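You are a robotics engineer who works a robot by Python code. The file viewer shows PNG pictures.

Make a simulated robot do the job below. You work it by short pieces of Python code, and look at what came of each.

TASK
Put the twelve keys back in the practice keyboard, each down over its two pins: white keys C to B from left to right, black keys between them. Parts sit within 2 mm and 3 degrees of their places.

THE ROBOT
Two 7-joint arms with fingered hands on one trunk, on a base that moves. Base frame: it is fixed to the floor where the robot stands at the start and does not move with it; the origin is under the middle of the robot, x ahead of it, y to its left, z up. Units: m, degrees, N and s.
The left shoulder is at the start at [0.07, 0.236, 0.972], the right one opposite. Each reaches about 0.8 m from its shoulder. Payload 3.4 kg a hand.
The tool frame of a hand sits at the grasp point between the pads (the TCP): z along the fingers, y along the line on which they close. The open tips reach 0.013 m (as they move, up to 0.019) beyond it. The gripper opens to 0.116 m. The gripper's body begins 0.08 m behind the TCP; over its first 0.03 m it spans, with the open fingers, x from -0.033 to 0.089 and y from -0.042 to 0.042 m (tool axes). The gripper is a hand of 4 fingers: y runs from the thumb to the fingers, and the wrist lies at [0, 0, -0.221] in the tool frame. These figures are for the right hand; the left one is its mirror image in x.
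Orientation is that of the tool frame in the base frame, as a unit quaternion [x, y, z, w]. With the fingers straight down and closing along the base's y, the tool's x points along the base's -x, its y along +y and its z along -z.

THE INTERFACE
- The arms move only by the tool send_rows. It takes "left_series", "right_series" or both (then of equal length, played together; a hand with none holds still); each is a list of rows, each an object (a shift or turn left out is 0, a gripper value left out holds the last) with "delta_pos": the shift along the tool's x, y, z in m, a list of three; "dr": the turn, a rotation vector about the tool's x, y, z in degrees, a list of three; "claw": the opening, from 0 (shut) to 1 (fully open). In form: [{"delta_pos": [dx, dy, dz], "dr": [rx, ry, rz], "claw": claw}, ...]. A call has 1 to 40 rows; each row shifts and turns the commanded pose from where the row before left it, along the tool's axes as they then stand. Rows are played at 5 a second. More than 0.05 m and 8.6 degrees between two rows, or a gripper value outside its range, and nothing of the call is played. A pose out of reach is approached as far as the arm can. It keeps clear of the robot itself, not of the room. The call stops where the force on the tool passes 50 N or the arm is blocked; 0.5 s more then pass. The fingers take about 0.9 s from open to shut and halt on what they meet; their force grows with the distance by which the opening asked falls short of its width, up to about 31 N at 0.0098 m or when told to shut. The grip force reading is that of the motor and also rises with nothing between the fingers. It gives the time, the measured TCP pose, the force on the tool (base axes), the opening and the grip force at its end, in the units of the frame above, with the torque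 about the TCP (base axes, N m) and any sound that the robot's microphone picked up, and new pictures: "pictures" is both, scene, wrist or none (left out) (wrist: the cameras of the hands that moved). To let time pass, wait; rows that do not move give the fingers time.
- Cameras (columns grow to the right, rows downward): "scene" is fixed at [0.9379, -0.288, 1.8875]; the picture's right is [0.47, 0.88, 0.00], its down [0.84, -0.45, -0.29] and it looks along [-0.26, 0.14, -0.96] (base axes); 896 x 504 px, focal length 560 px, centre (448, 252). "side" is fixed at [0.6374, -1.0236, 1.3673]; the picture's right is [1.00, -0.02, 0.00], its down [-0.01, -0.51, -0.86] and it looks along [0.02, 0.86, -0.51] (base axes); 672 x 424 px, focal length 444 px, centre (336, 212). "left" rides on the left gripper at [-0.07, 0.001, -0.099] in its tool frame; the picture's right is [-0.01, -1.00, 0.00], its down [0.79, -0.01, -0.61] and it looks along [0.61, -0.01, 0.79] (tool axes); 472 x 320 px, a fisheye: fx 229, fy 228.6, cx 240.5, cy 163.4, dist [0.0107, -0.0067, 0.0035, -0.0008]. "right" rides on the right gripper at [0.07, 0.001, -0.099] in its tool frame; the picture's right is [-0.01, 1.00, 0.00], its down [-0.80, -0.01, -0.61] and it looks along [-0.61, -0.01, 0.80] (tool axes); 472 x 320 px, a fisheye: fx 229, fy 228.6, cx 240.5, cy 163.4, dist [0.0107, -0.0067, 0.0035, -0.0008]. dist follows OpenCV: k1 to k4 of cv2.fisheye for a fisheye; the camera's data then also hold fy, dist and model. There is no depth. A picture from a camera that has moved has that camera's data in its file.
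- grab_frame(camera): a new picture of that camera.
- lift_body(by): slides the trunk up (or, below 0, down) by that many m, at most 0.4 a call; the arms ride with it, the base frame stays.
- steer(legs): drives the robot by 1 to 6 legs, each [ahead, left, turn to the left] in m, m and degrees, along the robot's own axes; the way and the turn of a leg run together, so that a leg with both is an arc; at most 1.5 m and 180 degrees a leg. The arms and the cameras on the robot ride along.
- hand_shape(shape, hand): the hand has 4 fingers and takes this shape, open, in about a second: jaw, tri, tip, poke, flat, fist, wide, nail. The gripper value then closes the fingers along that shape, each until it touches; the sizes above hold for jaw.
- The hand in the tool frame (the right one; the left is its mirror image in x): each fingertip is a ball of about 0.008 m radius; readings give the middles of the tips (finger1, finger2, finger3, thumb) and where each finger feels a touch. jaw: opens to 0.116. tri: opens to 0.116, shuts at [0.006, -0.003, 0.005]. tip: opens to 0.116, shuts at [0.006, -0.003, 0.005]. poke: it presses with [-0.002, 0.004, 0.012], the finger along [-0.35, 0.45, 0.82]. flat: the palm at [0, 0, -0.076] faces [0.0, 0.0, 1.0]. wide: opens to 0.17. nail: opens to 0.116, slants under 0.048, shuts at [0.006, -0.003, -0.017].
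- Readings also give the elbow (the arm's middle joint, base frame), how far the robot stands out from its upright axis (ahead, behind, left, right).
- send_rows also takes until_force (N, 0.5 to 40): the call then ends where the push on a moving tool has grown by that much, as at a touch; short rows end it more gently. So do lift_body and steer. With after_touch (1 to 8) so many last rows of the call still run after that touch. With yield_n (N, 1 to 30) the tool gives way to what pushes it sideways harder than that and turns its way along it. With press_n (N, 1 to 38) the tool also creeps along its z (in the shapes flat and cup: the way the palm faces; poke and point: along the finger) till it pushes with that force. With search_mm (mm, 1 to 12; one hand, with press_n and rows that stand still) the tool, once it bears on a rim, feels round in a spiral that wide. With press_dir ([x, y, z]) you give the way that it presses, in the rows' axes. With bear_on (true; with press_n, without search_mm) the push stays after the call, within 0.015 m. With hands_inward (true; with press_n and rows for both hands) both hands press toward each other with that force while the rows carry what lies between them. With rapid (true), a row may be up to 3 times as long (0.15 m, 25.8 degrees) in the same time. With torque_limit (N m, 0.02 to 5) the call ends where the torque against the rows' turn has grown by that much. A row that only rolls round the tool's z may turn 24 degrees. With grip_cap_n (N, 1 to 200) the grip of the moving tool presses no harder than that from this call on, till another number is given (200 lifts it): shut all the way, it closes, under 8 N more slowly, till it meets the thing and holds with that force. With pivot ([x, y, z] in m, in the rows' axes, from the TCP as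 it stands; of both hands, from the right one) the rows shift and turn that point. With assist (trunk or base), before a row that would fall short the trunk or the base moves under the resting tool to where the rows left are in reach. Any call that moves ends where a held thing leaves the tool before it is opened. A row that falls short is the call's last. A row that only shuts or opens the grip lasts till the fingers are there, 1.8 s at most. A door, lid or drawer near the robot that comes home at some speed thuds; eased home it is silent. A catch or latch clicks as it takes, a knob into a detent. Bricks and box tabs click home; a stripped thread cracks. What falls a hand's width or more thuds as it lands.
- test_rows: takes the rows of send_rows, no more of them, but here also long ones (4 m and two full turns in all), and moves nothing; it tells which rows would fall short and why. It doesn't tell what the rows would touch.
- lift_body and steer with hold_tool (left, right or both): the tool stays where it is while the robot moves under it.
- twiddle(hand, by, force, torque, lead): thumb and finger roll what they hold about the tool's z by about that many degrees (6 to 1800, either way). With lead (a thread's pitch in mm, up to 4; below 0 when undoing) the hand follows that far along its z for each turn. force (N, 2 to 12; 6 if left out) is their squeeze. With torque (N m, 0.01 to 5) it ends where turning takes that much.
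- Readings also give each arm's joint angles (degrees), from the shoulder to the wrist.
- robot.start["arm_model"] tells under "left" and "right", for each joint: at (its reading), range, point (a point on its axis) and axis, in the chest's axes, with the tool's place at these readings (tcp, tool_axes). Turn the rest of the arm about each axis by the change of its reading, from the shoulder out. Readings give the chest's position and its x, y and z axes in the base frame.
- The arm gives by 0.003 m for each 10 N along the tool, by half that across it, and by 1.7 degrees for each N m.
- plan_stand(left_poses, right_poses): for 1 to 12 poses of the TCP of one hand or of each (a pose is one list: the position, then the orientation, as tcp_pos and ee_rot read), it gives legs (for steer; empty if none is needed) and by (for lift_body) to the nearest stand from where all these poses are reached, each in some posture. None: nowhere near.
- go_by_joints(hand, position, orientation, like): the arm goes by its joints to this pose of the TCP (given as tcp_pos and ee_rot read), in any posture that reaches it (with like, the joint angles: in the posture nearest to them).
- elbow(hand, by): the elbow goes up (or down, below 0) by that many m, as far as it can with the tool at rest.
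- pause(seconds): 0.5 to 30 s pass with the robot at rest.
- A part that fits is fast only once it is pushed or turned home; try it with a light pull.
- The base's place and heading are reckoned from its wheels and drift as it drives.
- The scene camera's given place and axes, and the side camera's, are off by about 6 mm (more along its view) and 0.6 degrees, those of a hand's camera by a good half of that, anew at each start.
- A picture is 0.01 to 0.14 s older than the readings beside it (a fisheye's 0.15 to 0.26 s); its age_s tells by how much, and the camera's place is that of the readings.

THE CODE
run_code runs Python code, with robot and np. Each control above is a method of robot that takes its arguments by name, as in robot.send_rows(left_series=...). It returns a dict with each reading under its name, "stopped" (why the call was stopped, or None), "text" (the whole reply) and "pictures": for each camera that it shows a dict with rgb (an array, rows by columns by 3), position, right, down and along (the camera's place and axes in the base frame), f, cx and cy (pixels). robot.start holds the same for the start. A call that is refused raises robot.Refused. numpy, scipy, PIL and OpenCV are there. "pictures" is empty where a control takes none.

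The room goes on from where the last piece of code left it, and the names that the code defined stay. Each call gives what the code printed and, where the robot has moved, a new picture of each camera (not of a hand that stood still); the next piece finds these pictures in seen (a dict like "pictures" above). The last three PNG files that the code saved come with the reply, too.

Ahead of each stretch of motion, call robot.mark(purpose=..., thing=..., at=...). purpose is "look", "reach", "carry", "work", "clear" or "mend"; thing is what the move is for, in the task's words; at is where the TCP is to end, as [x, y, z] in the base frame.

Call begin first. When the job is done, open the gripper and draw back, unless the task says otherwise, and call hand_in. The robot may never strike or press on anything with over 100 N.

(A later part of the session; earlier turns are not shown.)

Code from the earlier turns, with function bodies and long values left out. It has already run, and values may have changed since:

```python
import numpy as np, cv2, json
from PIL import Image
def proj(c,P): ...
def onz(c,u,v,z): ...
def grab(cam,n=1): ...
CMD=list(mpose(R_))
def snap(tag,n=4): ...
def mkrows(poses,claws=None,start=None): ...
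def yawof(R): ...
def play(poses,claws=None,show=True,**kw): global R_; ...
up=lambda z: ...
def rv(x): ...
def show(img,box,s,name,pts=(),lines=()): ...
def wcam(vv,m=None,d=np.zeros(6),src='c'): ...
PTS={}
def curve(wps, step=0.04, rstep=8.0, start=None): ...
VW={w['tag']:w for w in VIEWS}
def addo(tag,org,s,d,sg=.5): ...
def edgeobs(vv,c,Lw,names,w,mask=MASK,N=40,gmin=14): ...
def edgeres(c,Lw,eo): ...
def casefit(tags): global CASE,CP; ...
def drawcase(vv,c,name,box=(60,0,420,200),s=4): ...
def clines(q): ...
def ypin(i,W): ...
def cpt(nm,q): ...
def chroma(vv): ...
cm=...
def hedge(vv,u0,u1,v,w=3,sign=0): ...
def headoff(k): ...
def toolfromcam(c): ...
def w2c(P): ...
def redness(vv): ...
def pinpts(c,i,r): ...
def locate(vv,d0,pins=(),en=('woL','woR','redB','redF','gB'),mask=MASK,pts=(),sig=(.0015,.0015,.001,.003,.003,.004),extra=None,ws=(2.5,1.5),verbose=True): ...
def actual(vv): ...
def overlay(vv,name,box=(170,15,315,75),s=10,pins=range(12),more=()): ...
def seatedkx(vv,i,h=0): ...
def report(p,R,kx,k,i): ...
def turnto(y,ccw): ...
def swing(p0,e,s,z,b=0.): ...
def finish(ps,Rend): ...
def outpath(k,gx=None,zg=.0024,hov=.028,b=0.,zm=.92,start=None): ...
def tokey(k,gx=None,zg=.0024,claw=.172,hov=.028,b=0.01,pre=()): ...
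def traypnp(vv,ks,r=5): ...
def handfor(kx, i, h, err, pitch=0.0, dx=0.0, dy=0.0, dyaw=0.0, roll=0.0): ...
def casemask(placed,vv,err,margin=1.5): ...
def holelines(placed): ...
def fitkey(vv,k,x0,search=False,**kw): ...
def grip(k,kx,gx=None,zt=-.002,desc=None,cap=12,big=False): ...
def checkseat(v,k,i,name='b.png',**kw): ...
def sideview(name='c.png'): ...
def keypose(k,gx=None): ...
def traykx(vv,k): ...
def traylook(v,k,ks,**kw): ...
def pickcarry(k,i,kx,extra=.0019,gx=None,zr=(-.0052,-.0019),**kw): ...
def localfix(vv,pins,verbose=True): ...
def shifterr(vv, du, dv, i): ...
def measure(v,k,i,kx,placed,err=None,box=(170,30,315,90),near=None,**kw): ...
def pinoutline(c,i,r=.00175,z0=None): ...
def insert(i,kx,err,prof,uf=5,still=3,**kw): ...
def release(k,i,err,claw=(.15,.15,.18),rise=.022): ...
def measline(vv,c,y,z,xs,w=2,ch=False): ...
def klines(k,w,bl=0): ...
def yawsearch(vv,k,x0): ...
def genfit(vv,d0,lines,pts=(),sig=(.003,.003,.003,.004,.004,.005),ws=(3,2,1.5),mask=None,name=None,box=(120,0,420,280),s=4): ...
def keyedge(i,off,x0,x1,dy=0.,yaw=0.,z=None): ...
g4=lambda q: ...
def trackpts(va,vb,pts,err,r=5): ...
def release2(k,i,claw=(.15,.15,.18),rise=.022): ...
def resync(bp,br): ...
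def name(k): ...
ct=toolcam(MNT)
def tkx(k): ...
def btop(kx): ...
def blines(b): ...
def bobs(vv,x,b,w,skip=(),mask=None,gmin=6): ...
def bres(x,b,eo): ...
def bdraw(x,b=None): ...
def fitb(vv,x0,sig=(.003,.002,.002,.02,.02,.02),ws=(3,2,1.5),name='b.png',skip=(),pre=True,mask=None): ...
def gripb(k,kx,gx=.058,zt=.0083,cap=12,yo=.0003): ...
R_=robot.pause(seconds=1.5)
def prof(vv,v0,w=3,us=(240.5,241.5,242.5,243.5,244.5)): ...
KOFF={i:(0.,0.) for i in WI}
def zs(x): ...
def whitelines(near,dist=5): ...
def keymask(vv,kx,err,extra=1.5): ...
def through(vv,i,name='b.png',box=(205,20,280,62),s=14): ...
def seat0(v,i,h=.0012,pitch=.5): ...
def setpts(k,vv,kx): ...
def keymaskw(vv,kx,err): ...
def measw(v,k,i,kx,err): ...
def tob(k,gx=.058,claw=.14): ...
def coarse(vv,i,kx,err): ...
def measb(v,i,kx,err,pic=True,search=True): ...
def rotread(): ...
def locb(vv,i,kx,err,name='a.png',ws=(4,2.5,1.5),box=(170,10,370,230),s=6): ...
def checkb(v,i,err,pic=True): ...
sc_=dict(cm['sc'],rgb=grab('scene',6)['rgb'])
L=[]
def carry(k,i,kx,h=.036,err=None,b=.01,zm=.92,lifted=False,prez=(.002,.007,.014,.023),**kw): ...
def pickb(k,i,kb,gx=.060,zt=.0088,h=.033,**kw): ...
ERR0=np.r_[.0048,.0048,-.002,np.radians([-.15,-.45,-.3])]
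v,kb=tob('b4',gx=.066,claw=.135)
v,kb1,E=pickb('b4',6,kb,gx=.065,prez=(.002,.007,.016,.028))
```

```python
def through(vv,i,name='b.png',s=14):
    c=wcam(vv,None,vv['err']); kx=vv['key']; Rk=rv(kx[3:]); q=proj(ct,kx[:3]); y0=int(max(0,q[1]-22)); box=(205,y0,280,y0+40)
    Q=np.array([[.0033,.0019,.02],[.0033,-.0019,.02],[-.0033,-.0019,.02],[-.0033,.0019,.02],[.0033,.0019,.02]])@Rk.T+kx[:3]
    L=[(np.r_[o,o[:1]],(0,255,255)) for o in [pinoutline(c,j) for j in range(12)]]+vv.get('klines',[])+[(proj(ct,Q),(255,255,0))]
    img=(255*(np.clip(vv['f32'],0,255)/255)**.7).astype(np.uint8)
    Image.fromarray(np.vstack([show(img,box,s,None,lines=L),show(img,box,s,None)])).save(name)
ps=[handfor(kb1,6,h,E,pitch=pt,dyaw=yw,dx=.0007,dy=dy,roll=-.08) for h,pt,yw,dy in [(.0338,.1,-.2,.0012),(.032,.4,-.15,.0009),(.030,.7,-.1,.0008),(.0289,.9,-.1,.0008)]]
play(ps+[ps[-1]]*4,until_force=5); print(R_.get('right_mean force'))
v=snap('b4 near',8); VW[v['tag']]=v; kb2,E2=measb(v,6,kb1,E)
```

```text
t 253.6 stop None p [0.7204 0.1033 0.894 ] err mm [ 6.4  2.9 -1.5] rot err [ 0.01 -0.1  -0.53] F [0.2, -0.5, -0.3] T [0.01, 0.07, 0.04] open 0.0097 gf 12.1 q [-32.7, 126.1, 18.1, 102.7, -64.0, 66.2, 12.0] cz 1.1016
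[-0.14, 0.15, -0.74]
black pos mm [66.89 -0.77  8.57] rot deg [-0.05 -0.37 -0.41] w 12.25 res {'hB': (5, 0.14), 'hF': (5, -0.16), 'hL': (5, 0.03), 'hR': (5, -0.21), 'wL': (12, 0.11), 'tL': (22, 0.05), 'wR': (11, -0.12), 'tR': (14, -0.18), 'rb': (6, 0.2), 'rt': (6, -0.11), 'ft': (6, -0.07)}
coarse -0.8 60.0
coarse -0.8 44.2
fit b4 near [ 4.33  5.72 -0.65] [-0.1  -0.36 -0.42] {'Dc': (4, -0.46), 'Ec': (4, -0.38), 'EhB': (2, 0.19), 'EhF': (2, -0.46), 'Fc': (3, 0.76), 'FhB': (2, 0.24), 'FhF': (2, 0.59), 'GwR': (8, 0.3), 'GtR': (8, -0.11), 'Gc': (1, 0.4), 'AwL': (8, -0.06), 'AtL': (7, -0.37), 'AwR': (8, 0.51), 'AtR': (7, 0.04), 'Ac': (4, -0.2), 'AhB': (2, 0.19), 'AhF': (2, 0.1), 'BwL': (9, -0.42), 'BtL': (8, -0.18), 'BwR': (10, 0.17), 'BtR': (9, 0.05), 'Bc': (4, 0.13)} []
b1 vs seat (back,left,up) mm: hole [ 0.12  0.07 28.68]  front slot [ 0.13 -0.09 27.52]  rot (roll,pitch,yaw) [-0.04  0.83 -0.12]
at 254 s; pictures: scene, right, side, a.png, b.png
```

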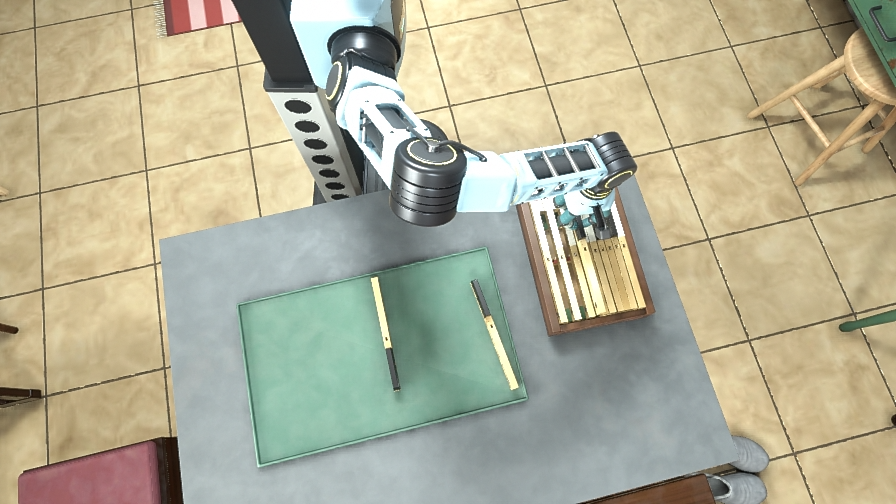

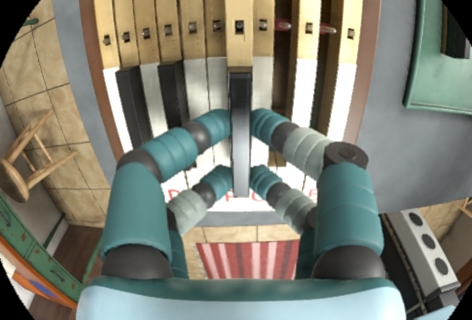

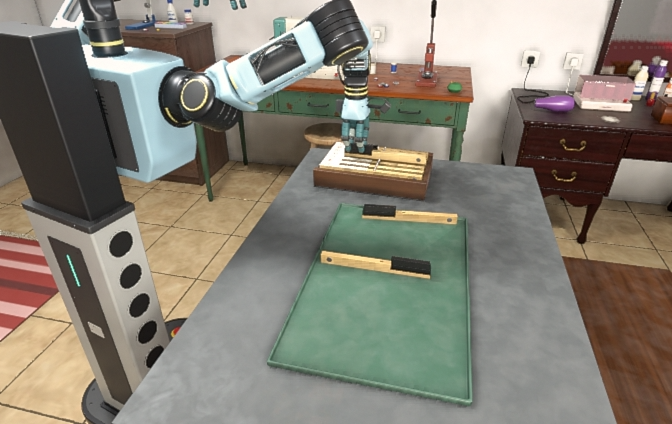

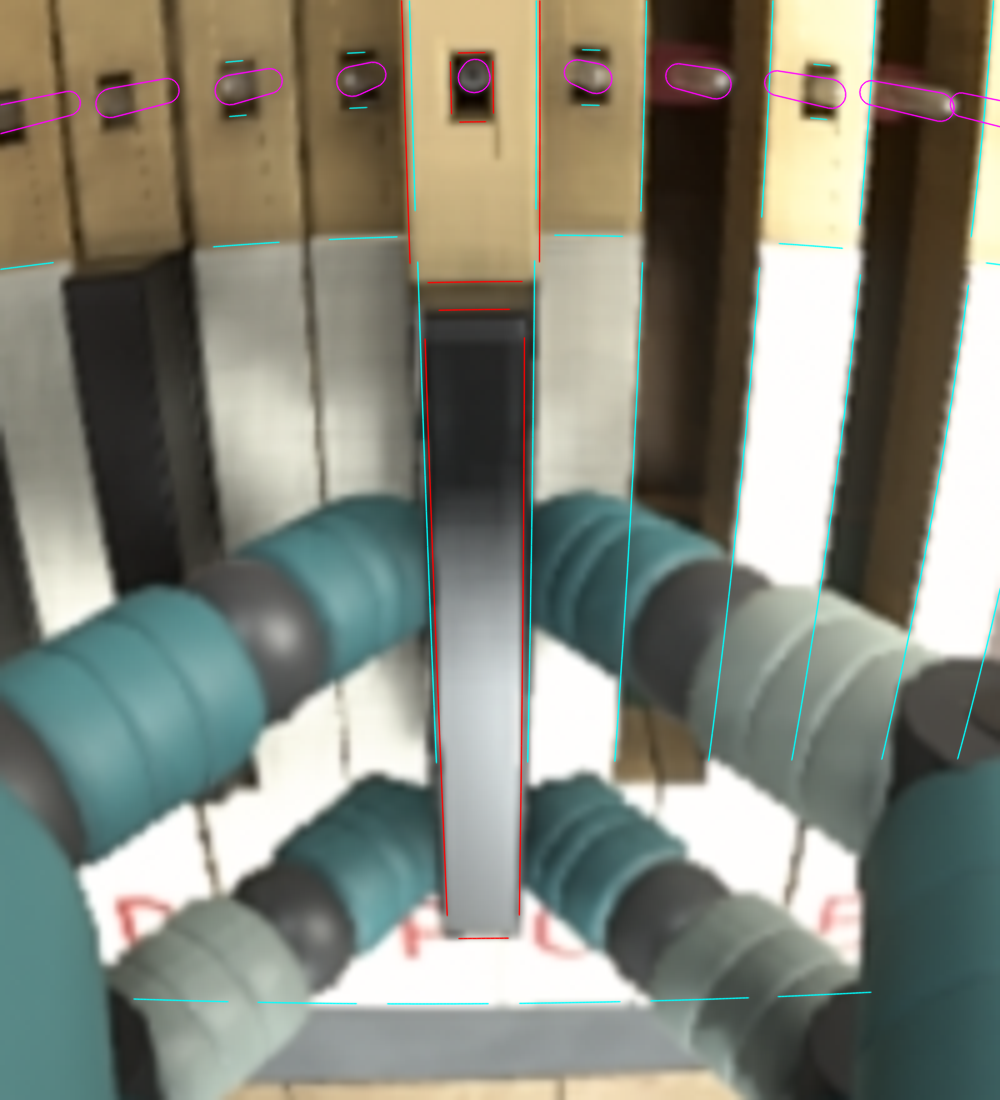

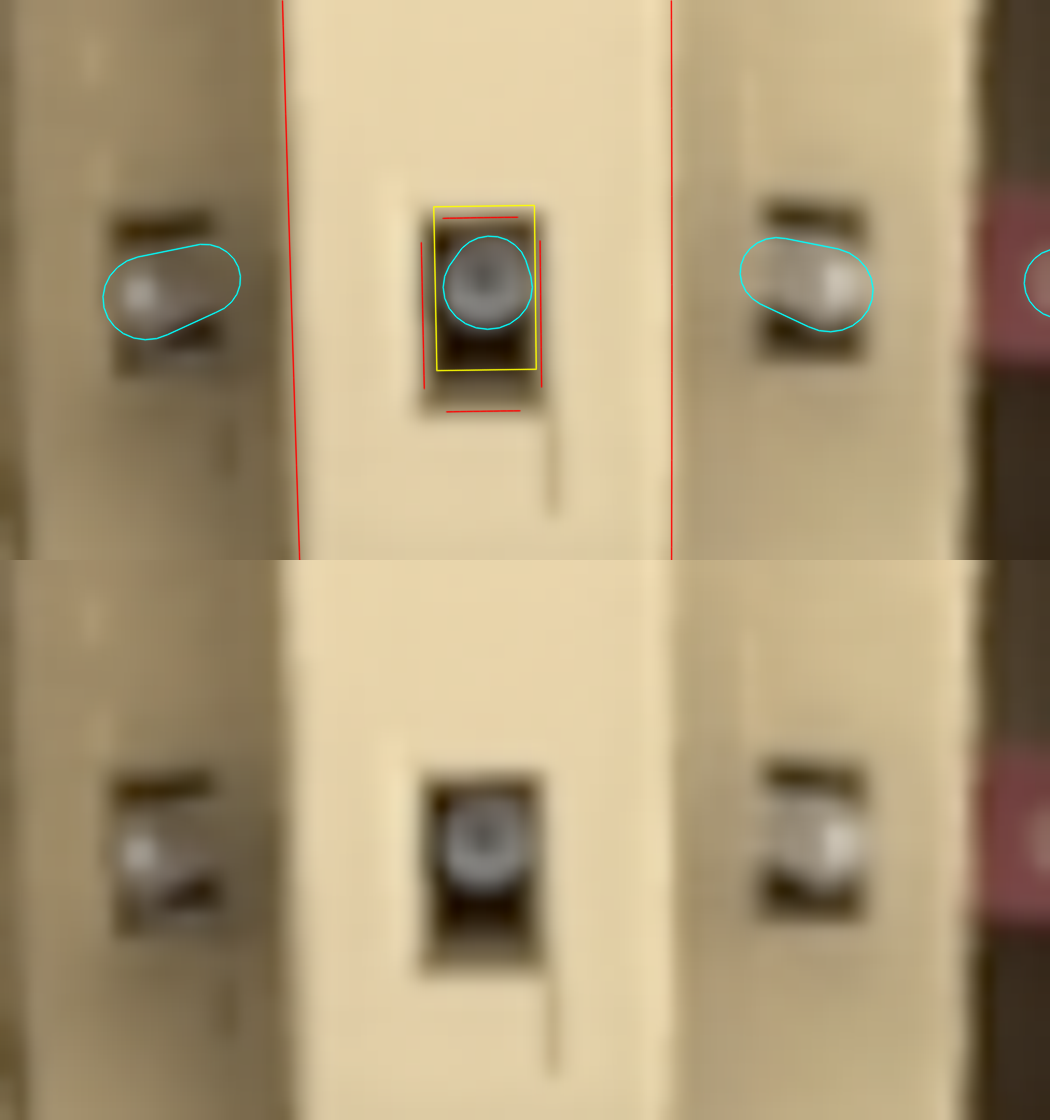

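```python
ps=[handfor(kb2,6,h,E2,pitch=pt,dyaw=-.05,dx=dx,dy=0,roll=-.04) for h,pt,dx in [(.028,.85,.0004),(.0267,.9,.0006),(.0247,1.,.0007),(.0225,1.1,.0007),(.0205,1.1,.0007),(.018,1.,.0007),(.015,.9,.0007),(.012,.9,.0006),(.0095,.85,.0006),(.0076,.8,.0006),(.0066,.8,.0006)]]
play(ps+[ps[-1]]*4,until_force=5); print(R_.get('right_mean force'),R_.get('right_touch'))
v=snap('b4 in',8); VW[v['tag']]=v; kb4,E4=measb(v,6,kb2,E2)
```

```text
t 256.8 stop None p [0.7206 0.1051 0.8735] err mm [6.  4.9 0. ] rot err [-0.22 -0.33 -0.81] F [-3.6, -2.1, 1.9] T [0.0, 0.09, 0.01] open 0.0098 gf 11.6 q [-36.2, 126.8, 17.9, 102.0, -64.9, 63.1, 12.7] cz 1.1018
[-3.69, -0.85, 1.8] [[0.0194, 0.0054, 0.0048], [-0.0192, 0.0048, 0.0056], [-0.0188, -0.006, 0.0056], [0.0186, -0.0065, 0.004]]
black pos mm [66.63 -0.81  8.68] rot deg [ 0.03 -0.39 -0.44] w 12.16 res {'hB': (5, -0.15), 'hF': (5, -0.03), 'hL': (5, 0.28), 'hR': (5, -0.18), 'wL': (12, 0.1), 'tL': (19, -0.08), 'wR': (12, -0.11), 'tR': (24, 0.11), 'rb': (6, 0.47), 'rt': (6, -0.14), 'ft': (6, -0.05)}
coarse -0.4 60.0
coarse 0.4 49.5
fit b4 in [5.22 6.03 0.44] [-0.31 -0.4  -0.76] {'Dc': (4, 0.17), 'Ec': (4, 0.27), 'EhB': (2, 0.19), 'EhF': (2, -0.42), 'Fc': (4, -0.18), 'FhB': (2, -0.21), 'FhF': (1, -1.17), 'GwR': (8, 0.4), 'GtR': (6, -0.48), 'Gc': (2, -0.18), 'GhB': (2, -0.16), 'GhF': (2, -0.72), 'AwL': (8, -0.3), 'AtL': (8, -0.04), 'AwR': (8, 0.43), 'AtR': (7, 0.02), 'Ac': (4, 0.04), 'AhB': (2, 0.44), 'AhF': (2, 0.43), 'BwL': (9, -0.5), 'BtL': (7, 0.01), 'BwR': (10, 0.15), 'BtR': (7, 0.2), 'Bc': (4, 0.19)} []
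b1 vs seat (back,left,up) mm: hole [1.3  0.12 7.69]  front slot [1.31 0.48 6.45]  rot (roll,pitch,yaw) [-0.2   0.89  0.26]
at 257 s; pictures: scene, right, side, a.png, b.png
```

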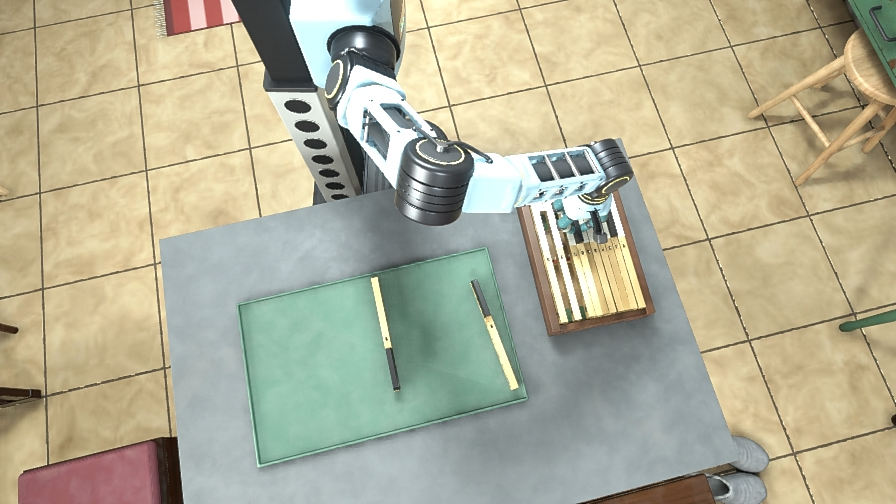

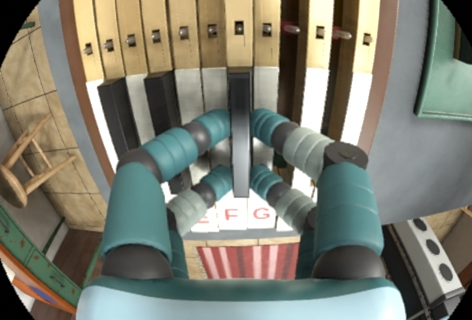

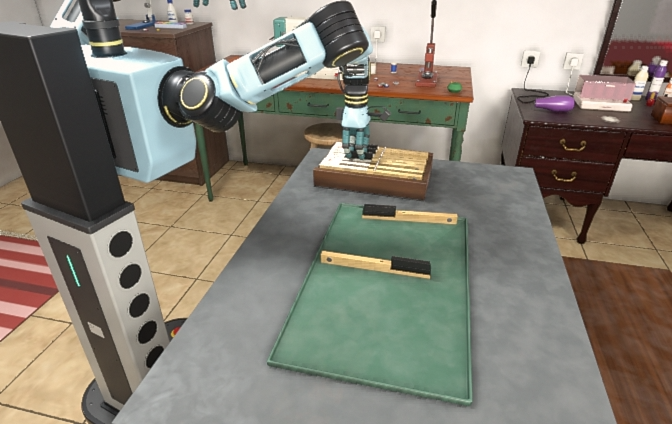

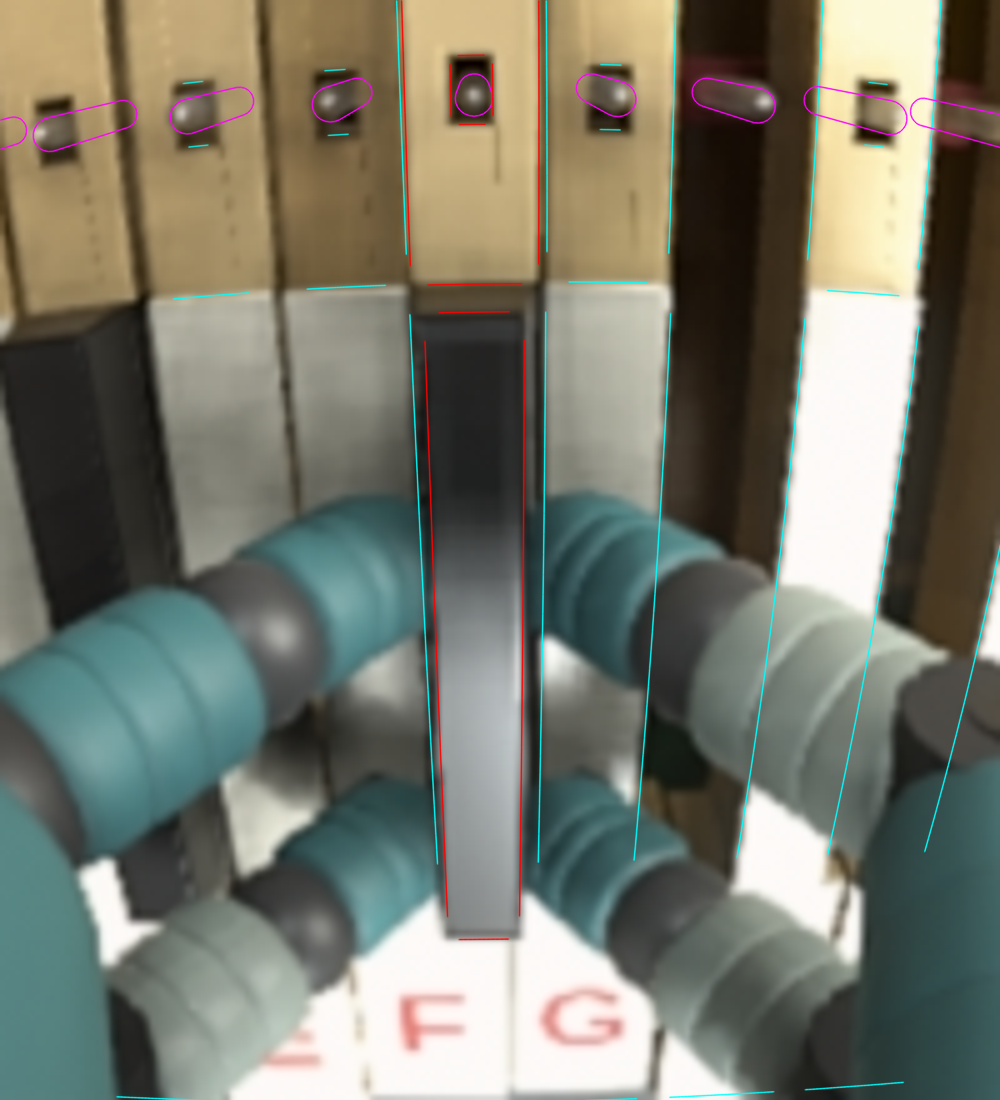

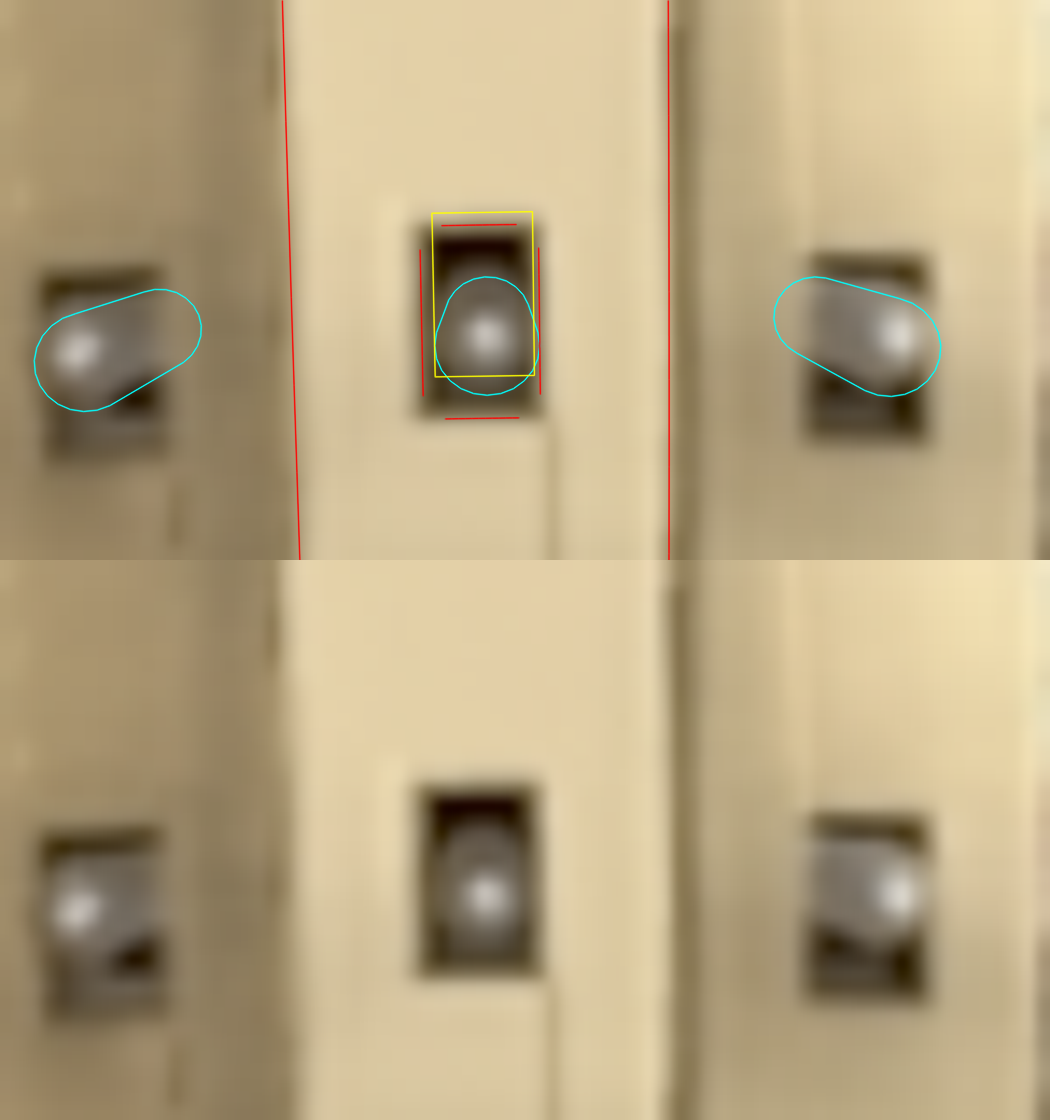

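```python
ps=[handfor(kb4,6,h,E4,pitch=.9,dyaw=.2,dx=dx,dy=dy,roll=-.2) for h,dx,dy in ((.0078,.0006,0),(.0077,-.0001,-.0001),(.0072,-.0003,-.0002),(.0069,-.0003,-.0002))]
play(ps+[ps[-1]]*4,until_force=5); print(R_.get('right_mean force'))
v=snap('b4 in2',8); VW[v['tag']]=v; kb5,E5=measb(v,6,kb4,E4,pic=False)
```

```text
t 258.6 stop None p [0.7194 0.1044 0.8725] err mm [ 6.3  4.2 -0.1] rot err [-0.13 -0.33 -0.86] F [0.8, 0.4, 1.3] T [0.01, -0.02, 0.05] open 0.0098 gf 12.1 q [-35.8, 126.8, 17.5, 102.9, -65.4, 62.7, 13.4] cz 1.1027
[0.57, 0.27, 0.87]
black pos mm [66.82 -1.16  8.77] rot deg [ 0.05 -0.51 -0.78] w 12.23 res {'hB': (5, 0.02), 'hF': (5, -0.22), 'hL': (5, 0.28), 'hR': (5, -0.3), 'wL': (12, 0.06), 'tL': (21, -0.0), 'wR': (12, -0.14), 'tR': (23, 0.05), 'rb': (6, 0.28), 'rt': (4, -0.07), 'ft': (6, -0.06)}
coarse -0.4 59.7
coarse 0.4 45.7
fit b4 in2 [ 5.35  5.6  -0.09] [-0.23 -0.41 -0.9 ] {'Dc': (4, 0.45), 'Ec': (4, 0.35), 'EhB': (2, 0.45), 'EhF': (2, -0.19), 'Fc': (4, -1.53), 'FhB': (2, -1.35), 'FhF': (1, -1.79), 'GwR': (7, 0.63), 'GtR': (6, -0.71), 'Gc': (2, -0.97), 'GhB': (1, -1.09), 'AwL': (8, -0.28), 'AtL': (8, -0.12), 'AwR': (8, 0.49), 'AtR': (7, -0.05), 'Ac': (4, 0.34), 'AhB': (2, 0.62), 'AhF': (2, 0.42), 'BwL': (9, -0.48), 'BtL': (7, 0.05), 'BwR': (9, 0.15), 'BtR': (8, 0.16), 'Bc': (4, 0.32)} []
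b1 vs seat (back,left,up) mm: hole [ 0.27 -0.38  6.25]  front slot [ 0.28 -0.37  5.19]  rot (roll,pitch,yaw) [-0.07  0.76  0.  ]
at 259 s; pictures: scene, side, b.png
```

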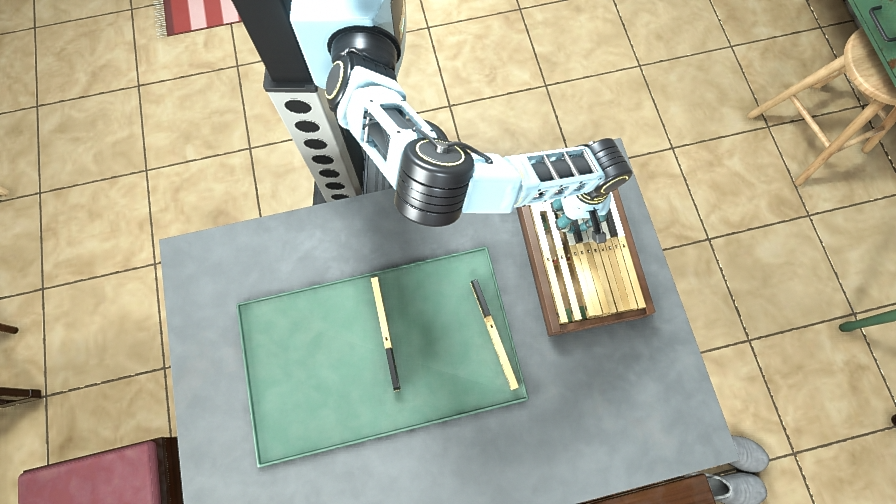

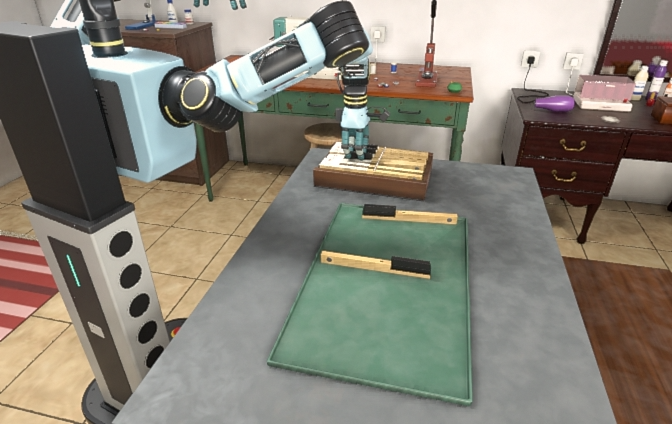

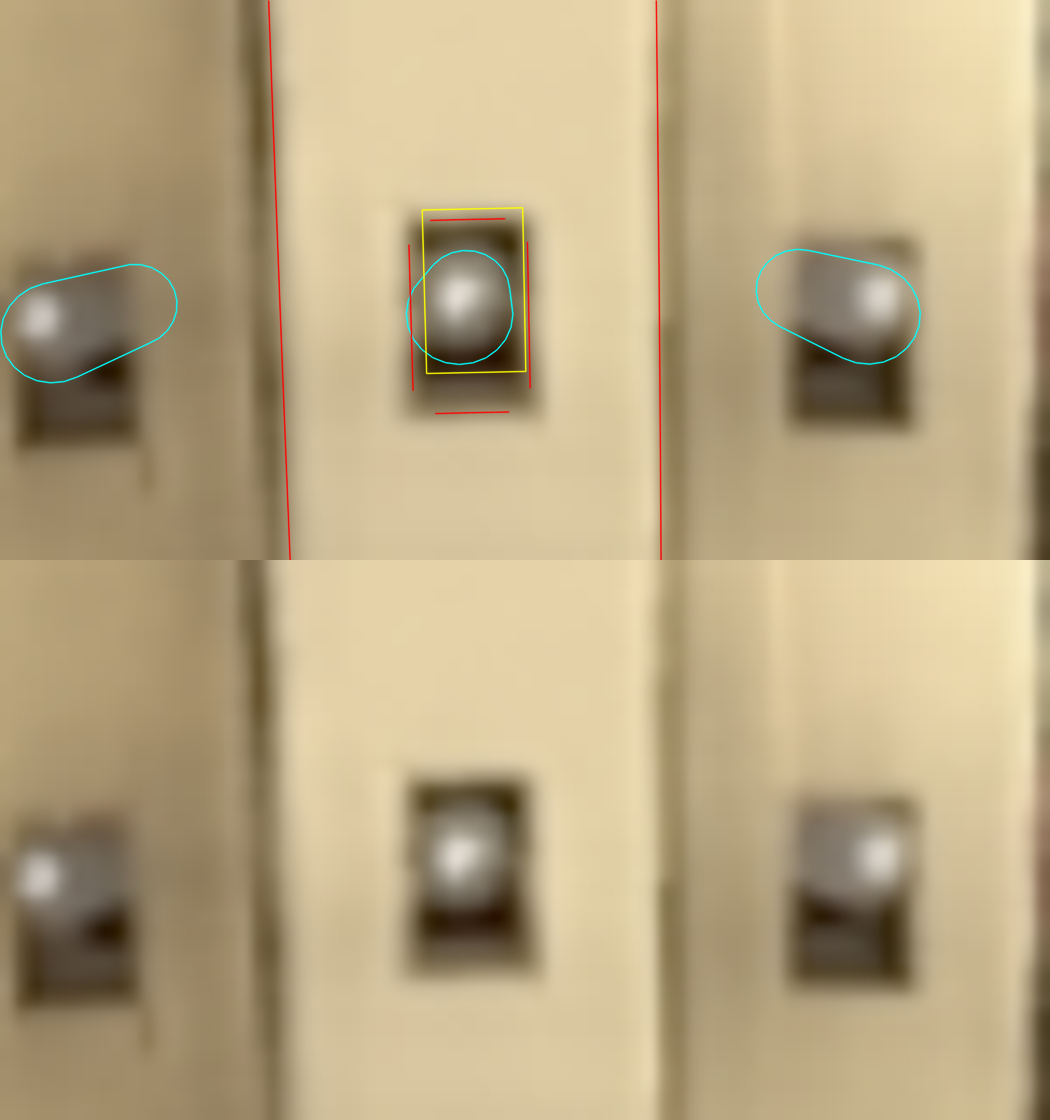

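```python
v=release2('b4',6,claw=(.125,.125,.155))
E6=checkb(v,6,E5); sideview()
```

```text
t 261.2 stop None p [0.7203 0.1032 0.8928] err mm [ 7.2  3.  -1.8] rot err [-0.17 -0.32 -1.11] F [0.0, -0.4, 0.1] T [0.0, -0.01, 0.01] open 0.018 gf 0.0 q [-33.0, 126.0, 18.0, 102.2, -63.3, 66.0, 11.7] cz 1.1027
[] None
coarse 0.4 60.0
coarse 0.4 50.4
fit b4 rel [ 5.79  6.02 -0.61] [-0.27 -0.41 -0.91] {'Dc': (4, 0.09), 'Ec': (4, -0.31), 'EhB': (2, 0.24), 'EhF': (2, -0.21), 'Fc': (3, -0.14), 'FhB': (2, 0.54), 'FhF': (2, 0.09), 'GwR': (8, 0.41), 'GtR': (8, 0.24), 'Gc': (1, 0.3), 'AwL': (8, -0.41), 'AtL': (7, -0.4), 'AwR': (8, 0.34), 'AtR': (7, -0.04), 'Ac': (4, -0.33), 'AhB': (2, 0.39), 'AhF': (2, 0.29), 'BwL': (9, -0.41), 'BtL': (8, -0.22), 'BwR': (9, 0.27), 'BtR': (9, 0.13), 'Bc': (4, -0.1)} []
black pos mm [66.47 -0.81 32.56] rot deg [ 0.13  0.06 -0.49] w 12.55 res {'hB': (5, 0.14), 'hF': (5, -0.02), 'hL': (5, -0.02), 'hR': (5, -0.08), 'tL': (19, 0.02), 'tR': (24, -0.03), 'rb': (6, -0.12), 'ft': (6, 0.11)}
b1 vs seat (back,left,up) mm: hole [ 0.22 -0.23  3.  ]  front slot [0.22 0.21 2.27]  rot (roll,pitch,yaw) [0.   0.53 0.31]
at 261 s; pictures: scene, right, side, a.png, c.png
```

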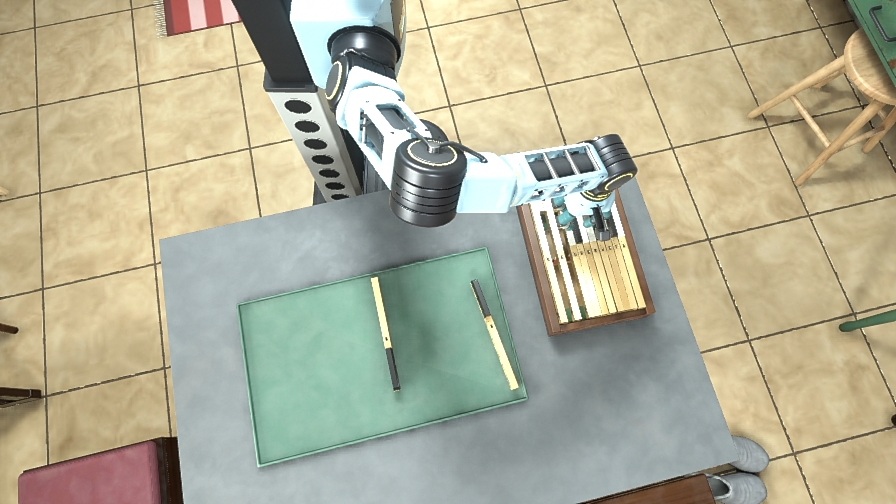

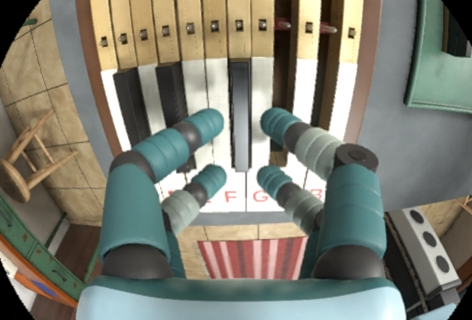

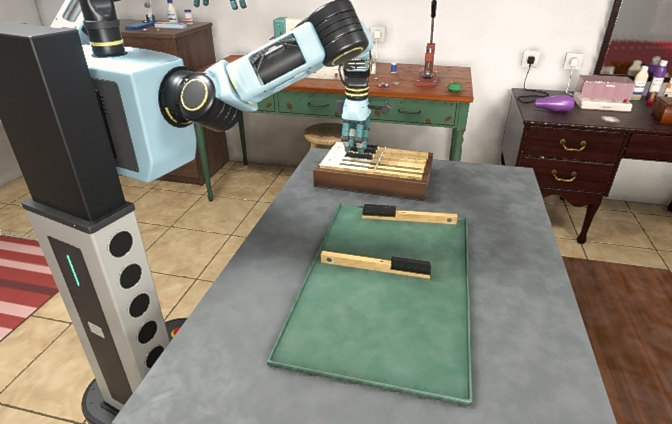

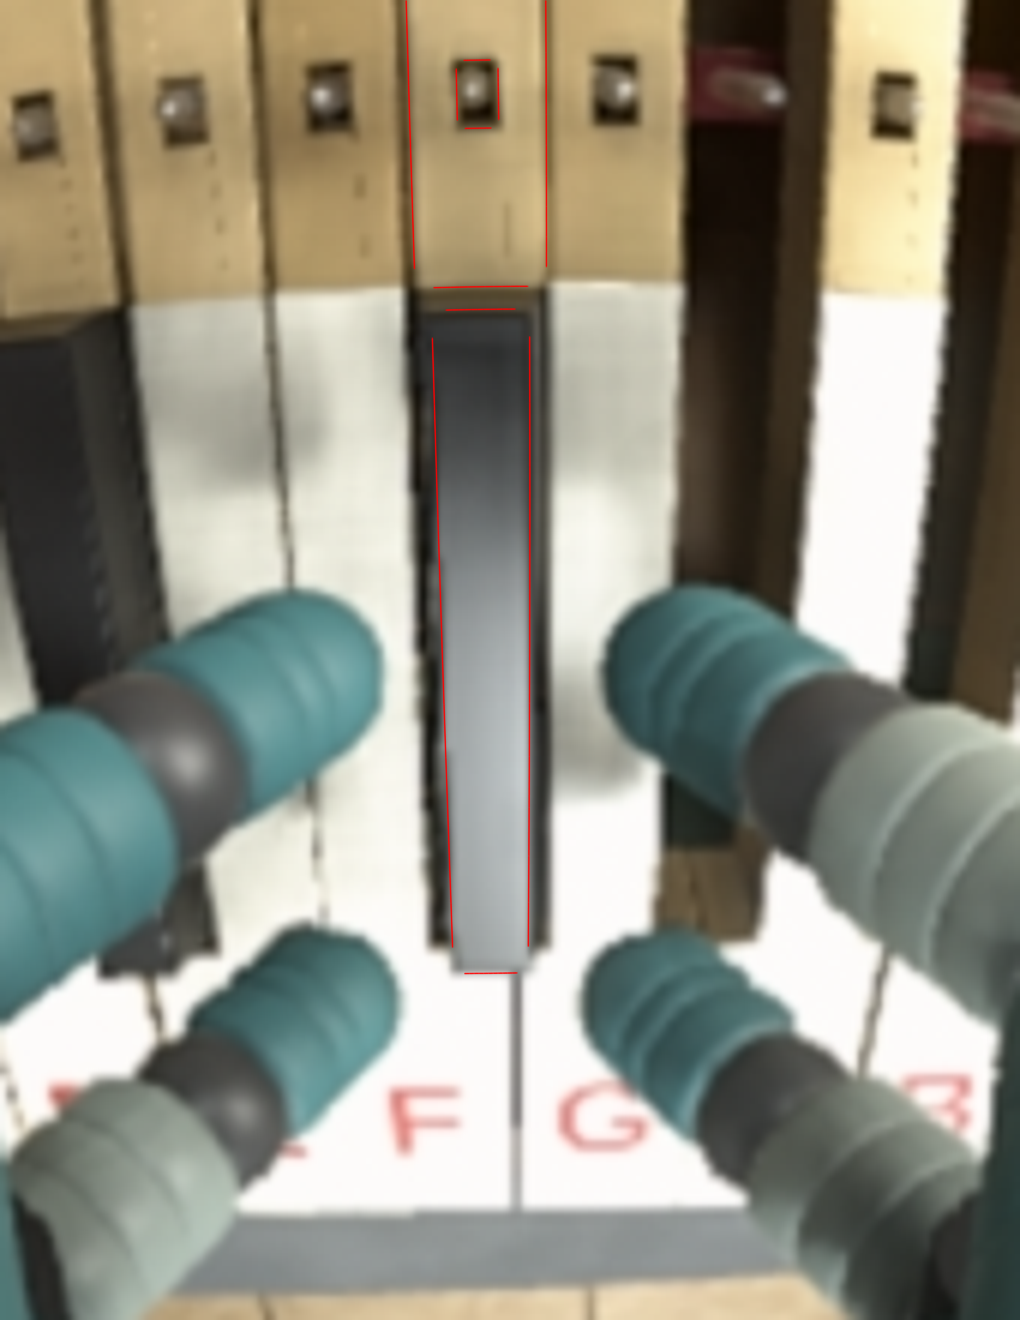

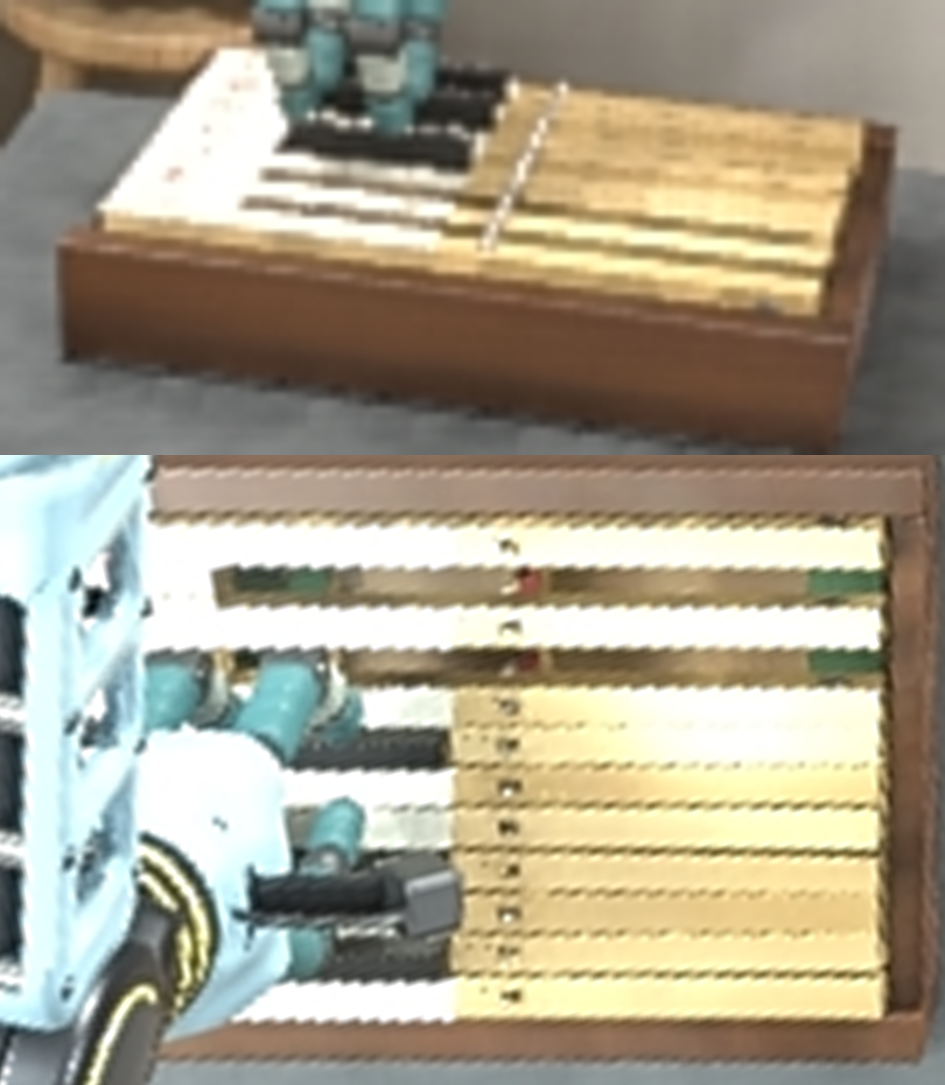

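```python
ERR0=np.r_[.0052,.0055,-.001,np.radians([-.15,-.42,-.5])]
v,kb=tob('b3',gx=.064,claw=.14)
```

```text
t 267.3 stop None p [ 0.8011 -0.3378  0.8606] err mm [ 0.7  2.  -0.7] rot err [-0.24 -0.08 -0.77] F [-0.7, 0.7, -1.5] T [-0.01, -0.01, 0.03] open 0.0159 gf 0.0 q [23.5, 137.1, -84.3, 97.8, -38.3, 47.9, 109.0] cz 1.1039
black pos mm [62.38 -1.19 36.22] rot deg [-0.01 -0.02 -0.3 ] w 12.54 res {'hB': (5, 0.22), 'hF': (5, -0.23), 'hL': (5, -0.11), 'hR': (5, -0.22), 'wL': (14, -0.03), 'tL': (24, 0.19), 'wR': (14, -0.05), 'tR': (24, -0.23), 'rb': (6, 0.05), 'ft': (6, -0.06)}
at 267 s; pictures: scene, right, side, b.png
```

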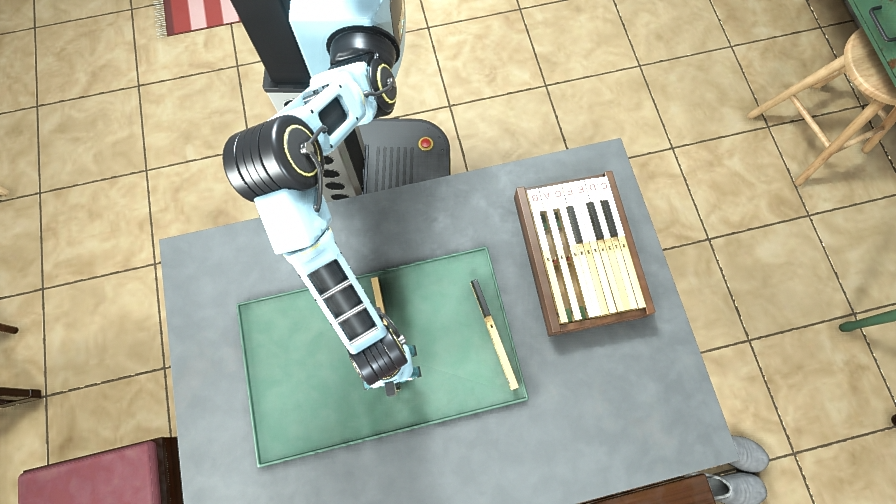

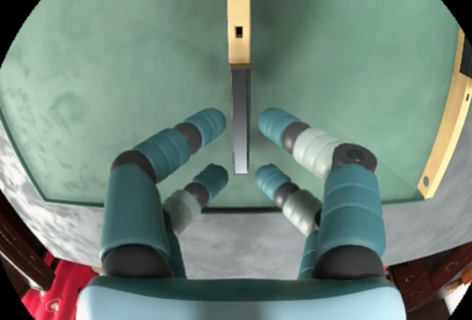

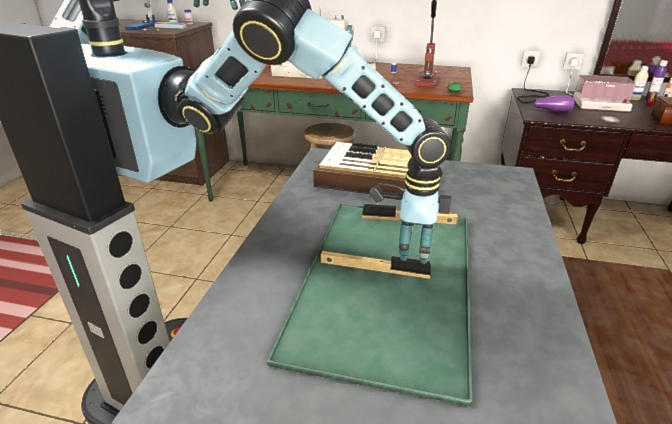

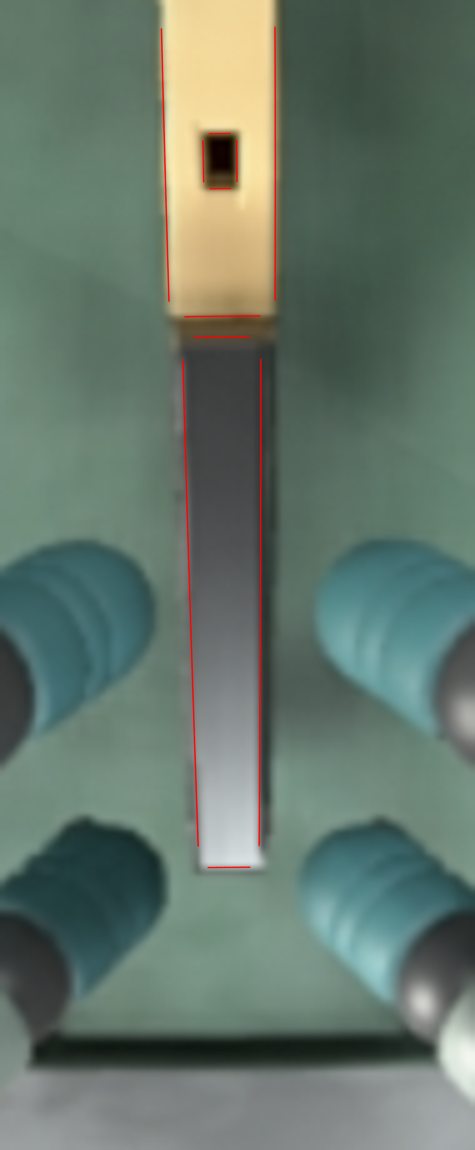

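```python
v,kb1,E=pickb('b3',8,kb,gx=.064,zt=.0094,h=.032)
```

```text
t 270.2 stop None p [ 0.8026 -0.3387  0.8335] err mm [ 1.   2.6 -1. ] rot err [-0.24 -0.08 -1.06] F [-0.4, -0.9, 0.4] T [0.0, 0.0, -0.04] open 0.0093 gf 12.0 q [23.1, 133.2, -86.2, 96.5, -38.6, 44.6, 108.9] cz 1.1039
[[0.0192, 0.0111, 0.0044], [-0.0186, 0.0107, 0.0043], [-0.019, -0.0113, 0.0043], [0.0195, -0.0111, 0.0033]] [[0.0189, 0.0064, 0.0065], [-0.0189, 0.0061, 0.0059], [-0.0188, -0.0065, 0.0056], [0.0185, -0.0058, 0.0036]]
black pos mm [65.32 -0.34  8.13] rot deg [-0.46  0.17 -0.37] w 12.44 res {'hB': (5, 0.3), 'hF': (5, -0.23), 'hL': (5, 0.07), 'hR': (5, -0.09), 'wL': (13, 0.08), 'tL': (23, -0.03), 'wR': (13, -0.08), 'tR': (24, -0.03), 'rb': (6, 0.04), 'rt': (6, -0.07), 'ft': (6, -0.02)}
t 277.1 stop None p [0.7126 0.0767 0.9001] err mm [ 5.3  2.  -0.2] rot err [-0.14  0.11 -0.66] F [0.1, -1.0, -0.9] T [0.05, 0.04, 0.02] open 0.0092 gf 12.7 q [-25.2, 119.5, 14.3, 107.9, -67.5, 69.8, 12.8] cz 1.1015
black pos mm [65.4  -0.5   8.84] rot deg [-0.03 -0.4  -0.37] w 12.12 res {'hB': (5, 0.22), 'hF': (5, -0.32), 'hL': (5, 0.33), 'hR': (5, -0.23), 'wL': (13, 0.08), 'tL': (22, 0.1), 'wR': (13, -0.08), 'tR': (16, -0.16), 'rb': (6, 0.16), 'rt': (6, -0.03), 'ft': (6, -0.08)}
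coarse -2.0 59.7
coarse -0.4 51.5
fit b3 hover [ 3.91  3.96 -2.01] [-0.21 -0.46 -0.53] {'Ec': (4, -0.47), 'Fc': (4, 0.18), 'FhB': (2, -0.09), 'FhF': (2, -0.54), 'Gc': (4, 0.55), 'GhB': (2, 0.35), 'GhF': (2, -0.35), 'AwR': (8, 0.69), 'AtR': (8, 0.06), 'Ac': (1, 0.19), 'BwL': (8, -0.47), 'BtL': (7, -0.49), 'BwR': (9, -0.14), 'BtR': (7, -0.77), 'Bc': (4, 0.04), 'BhB': (2, 0.04), 'BhF': (2, -0.11), 'woR': (14, -0.74)} []
b1 vs seat (back,left,up) mm: hole [-0.08 -1.78 30.83]  front slot [-0.08 -1.73 30.89]  rot (roll,pitch,yaw) [-0.08 -0.04  0.03]
at 277 s; pictures: scene, right, side, a.png, b.png
```

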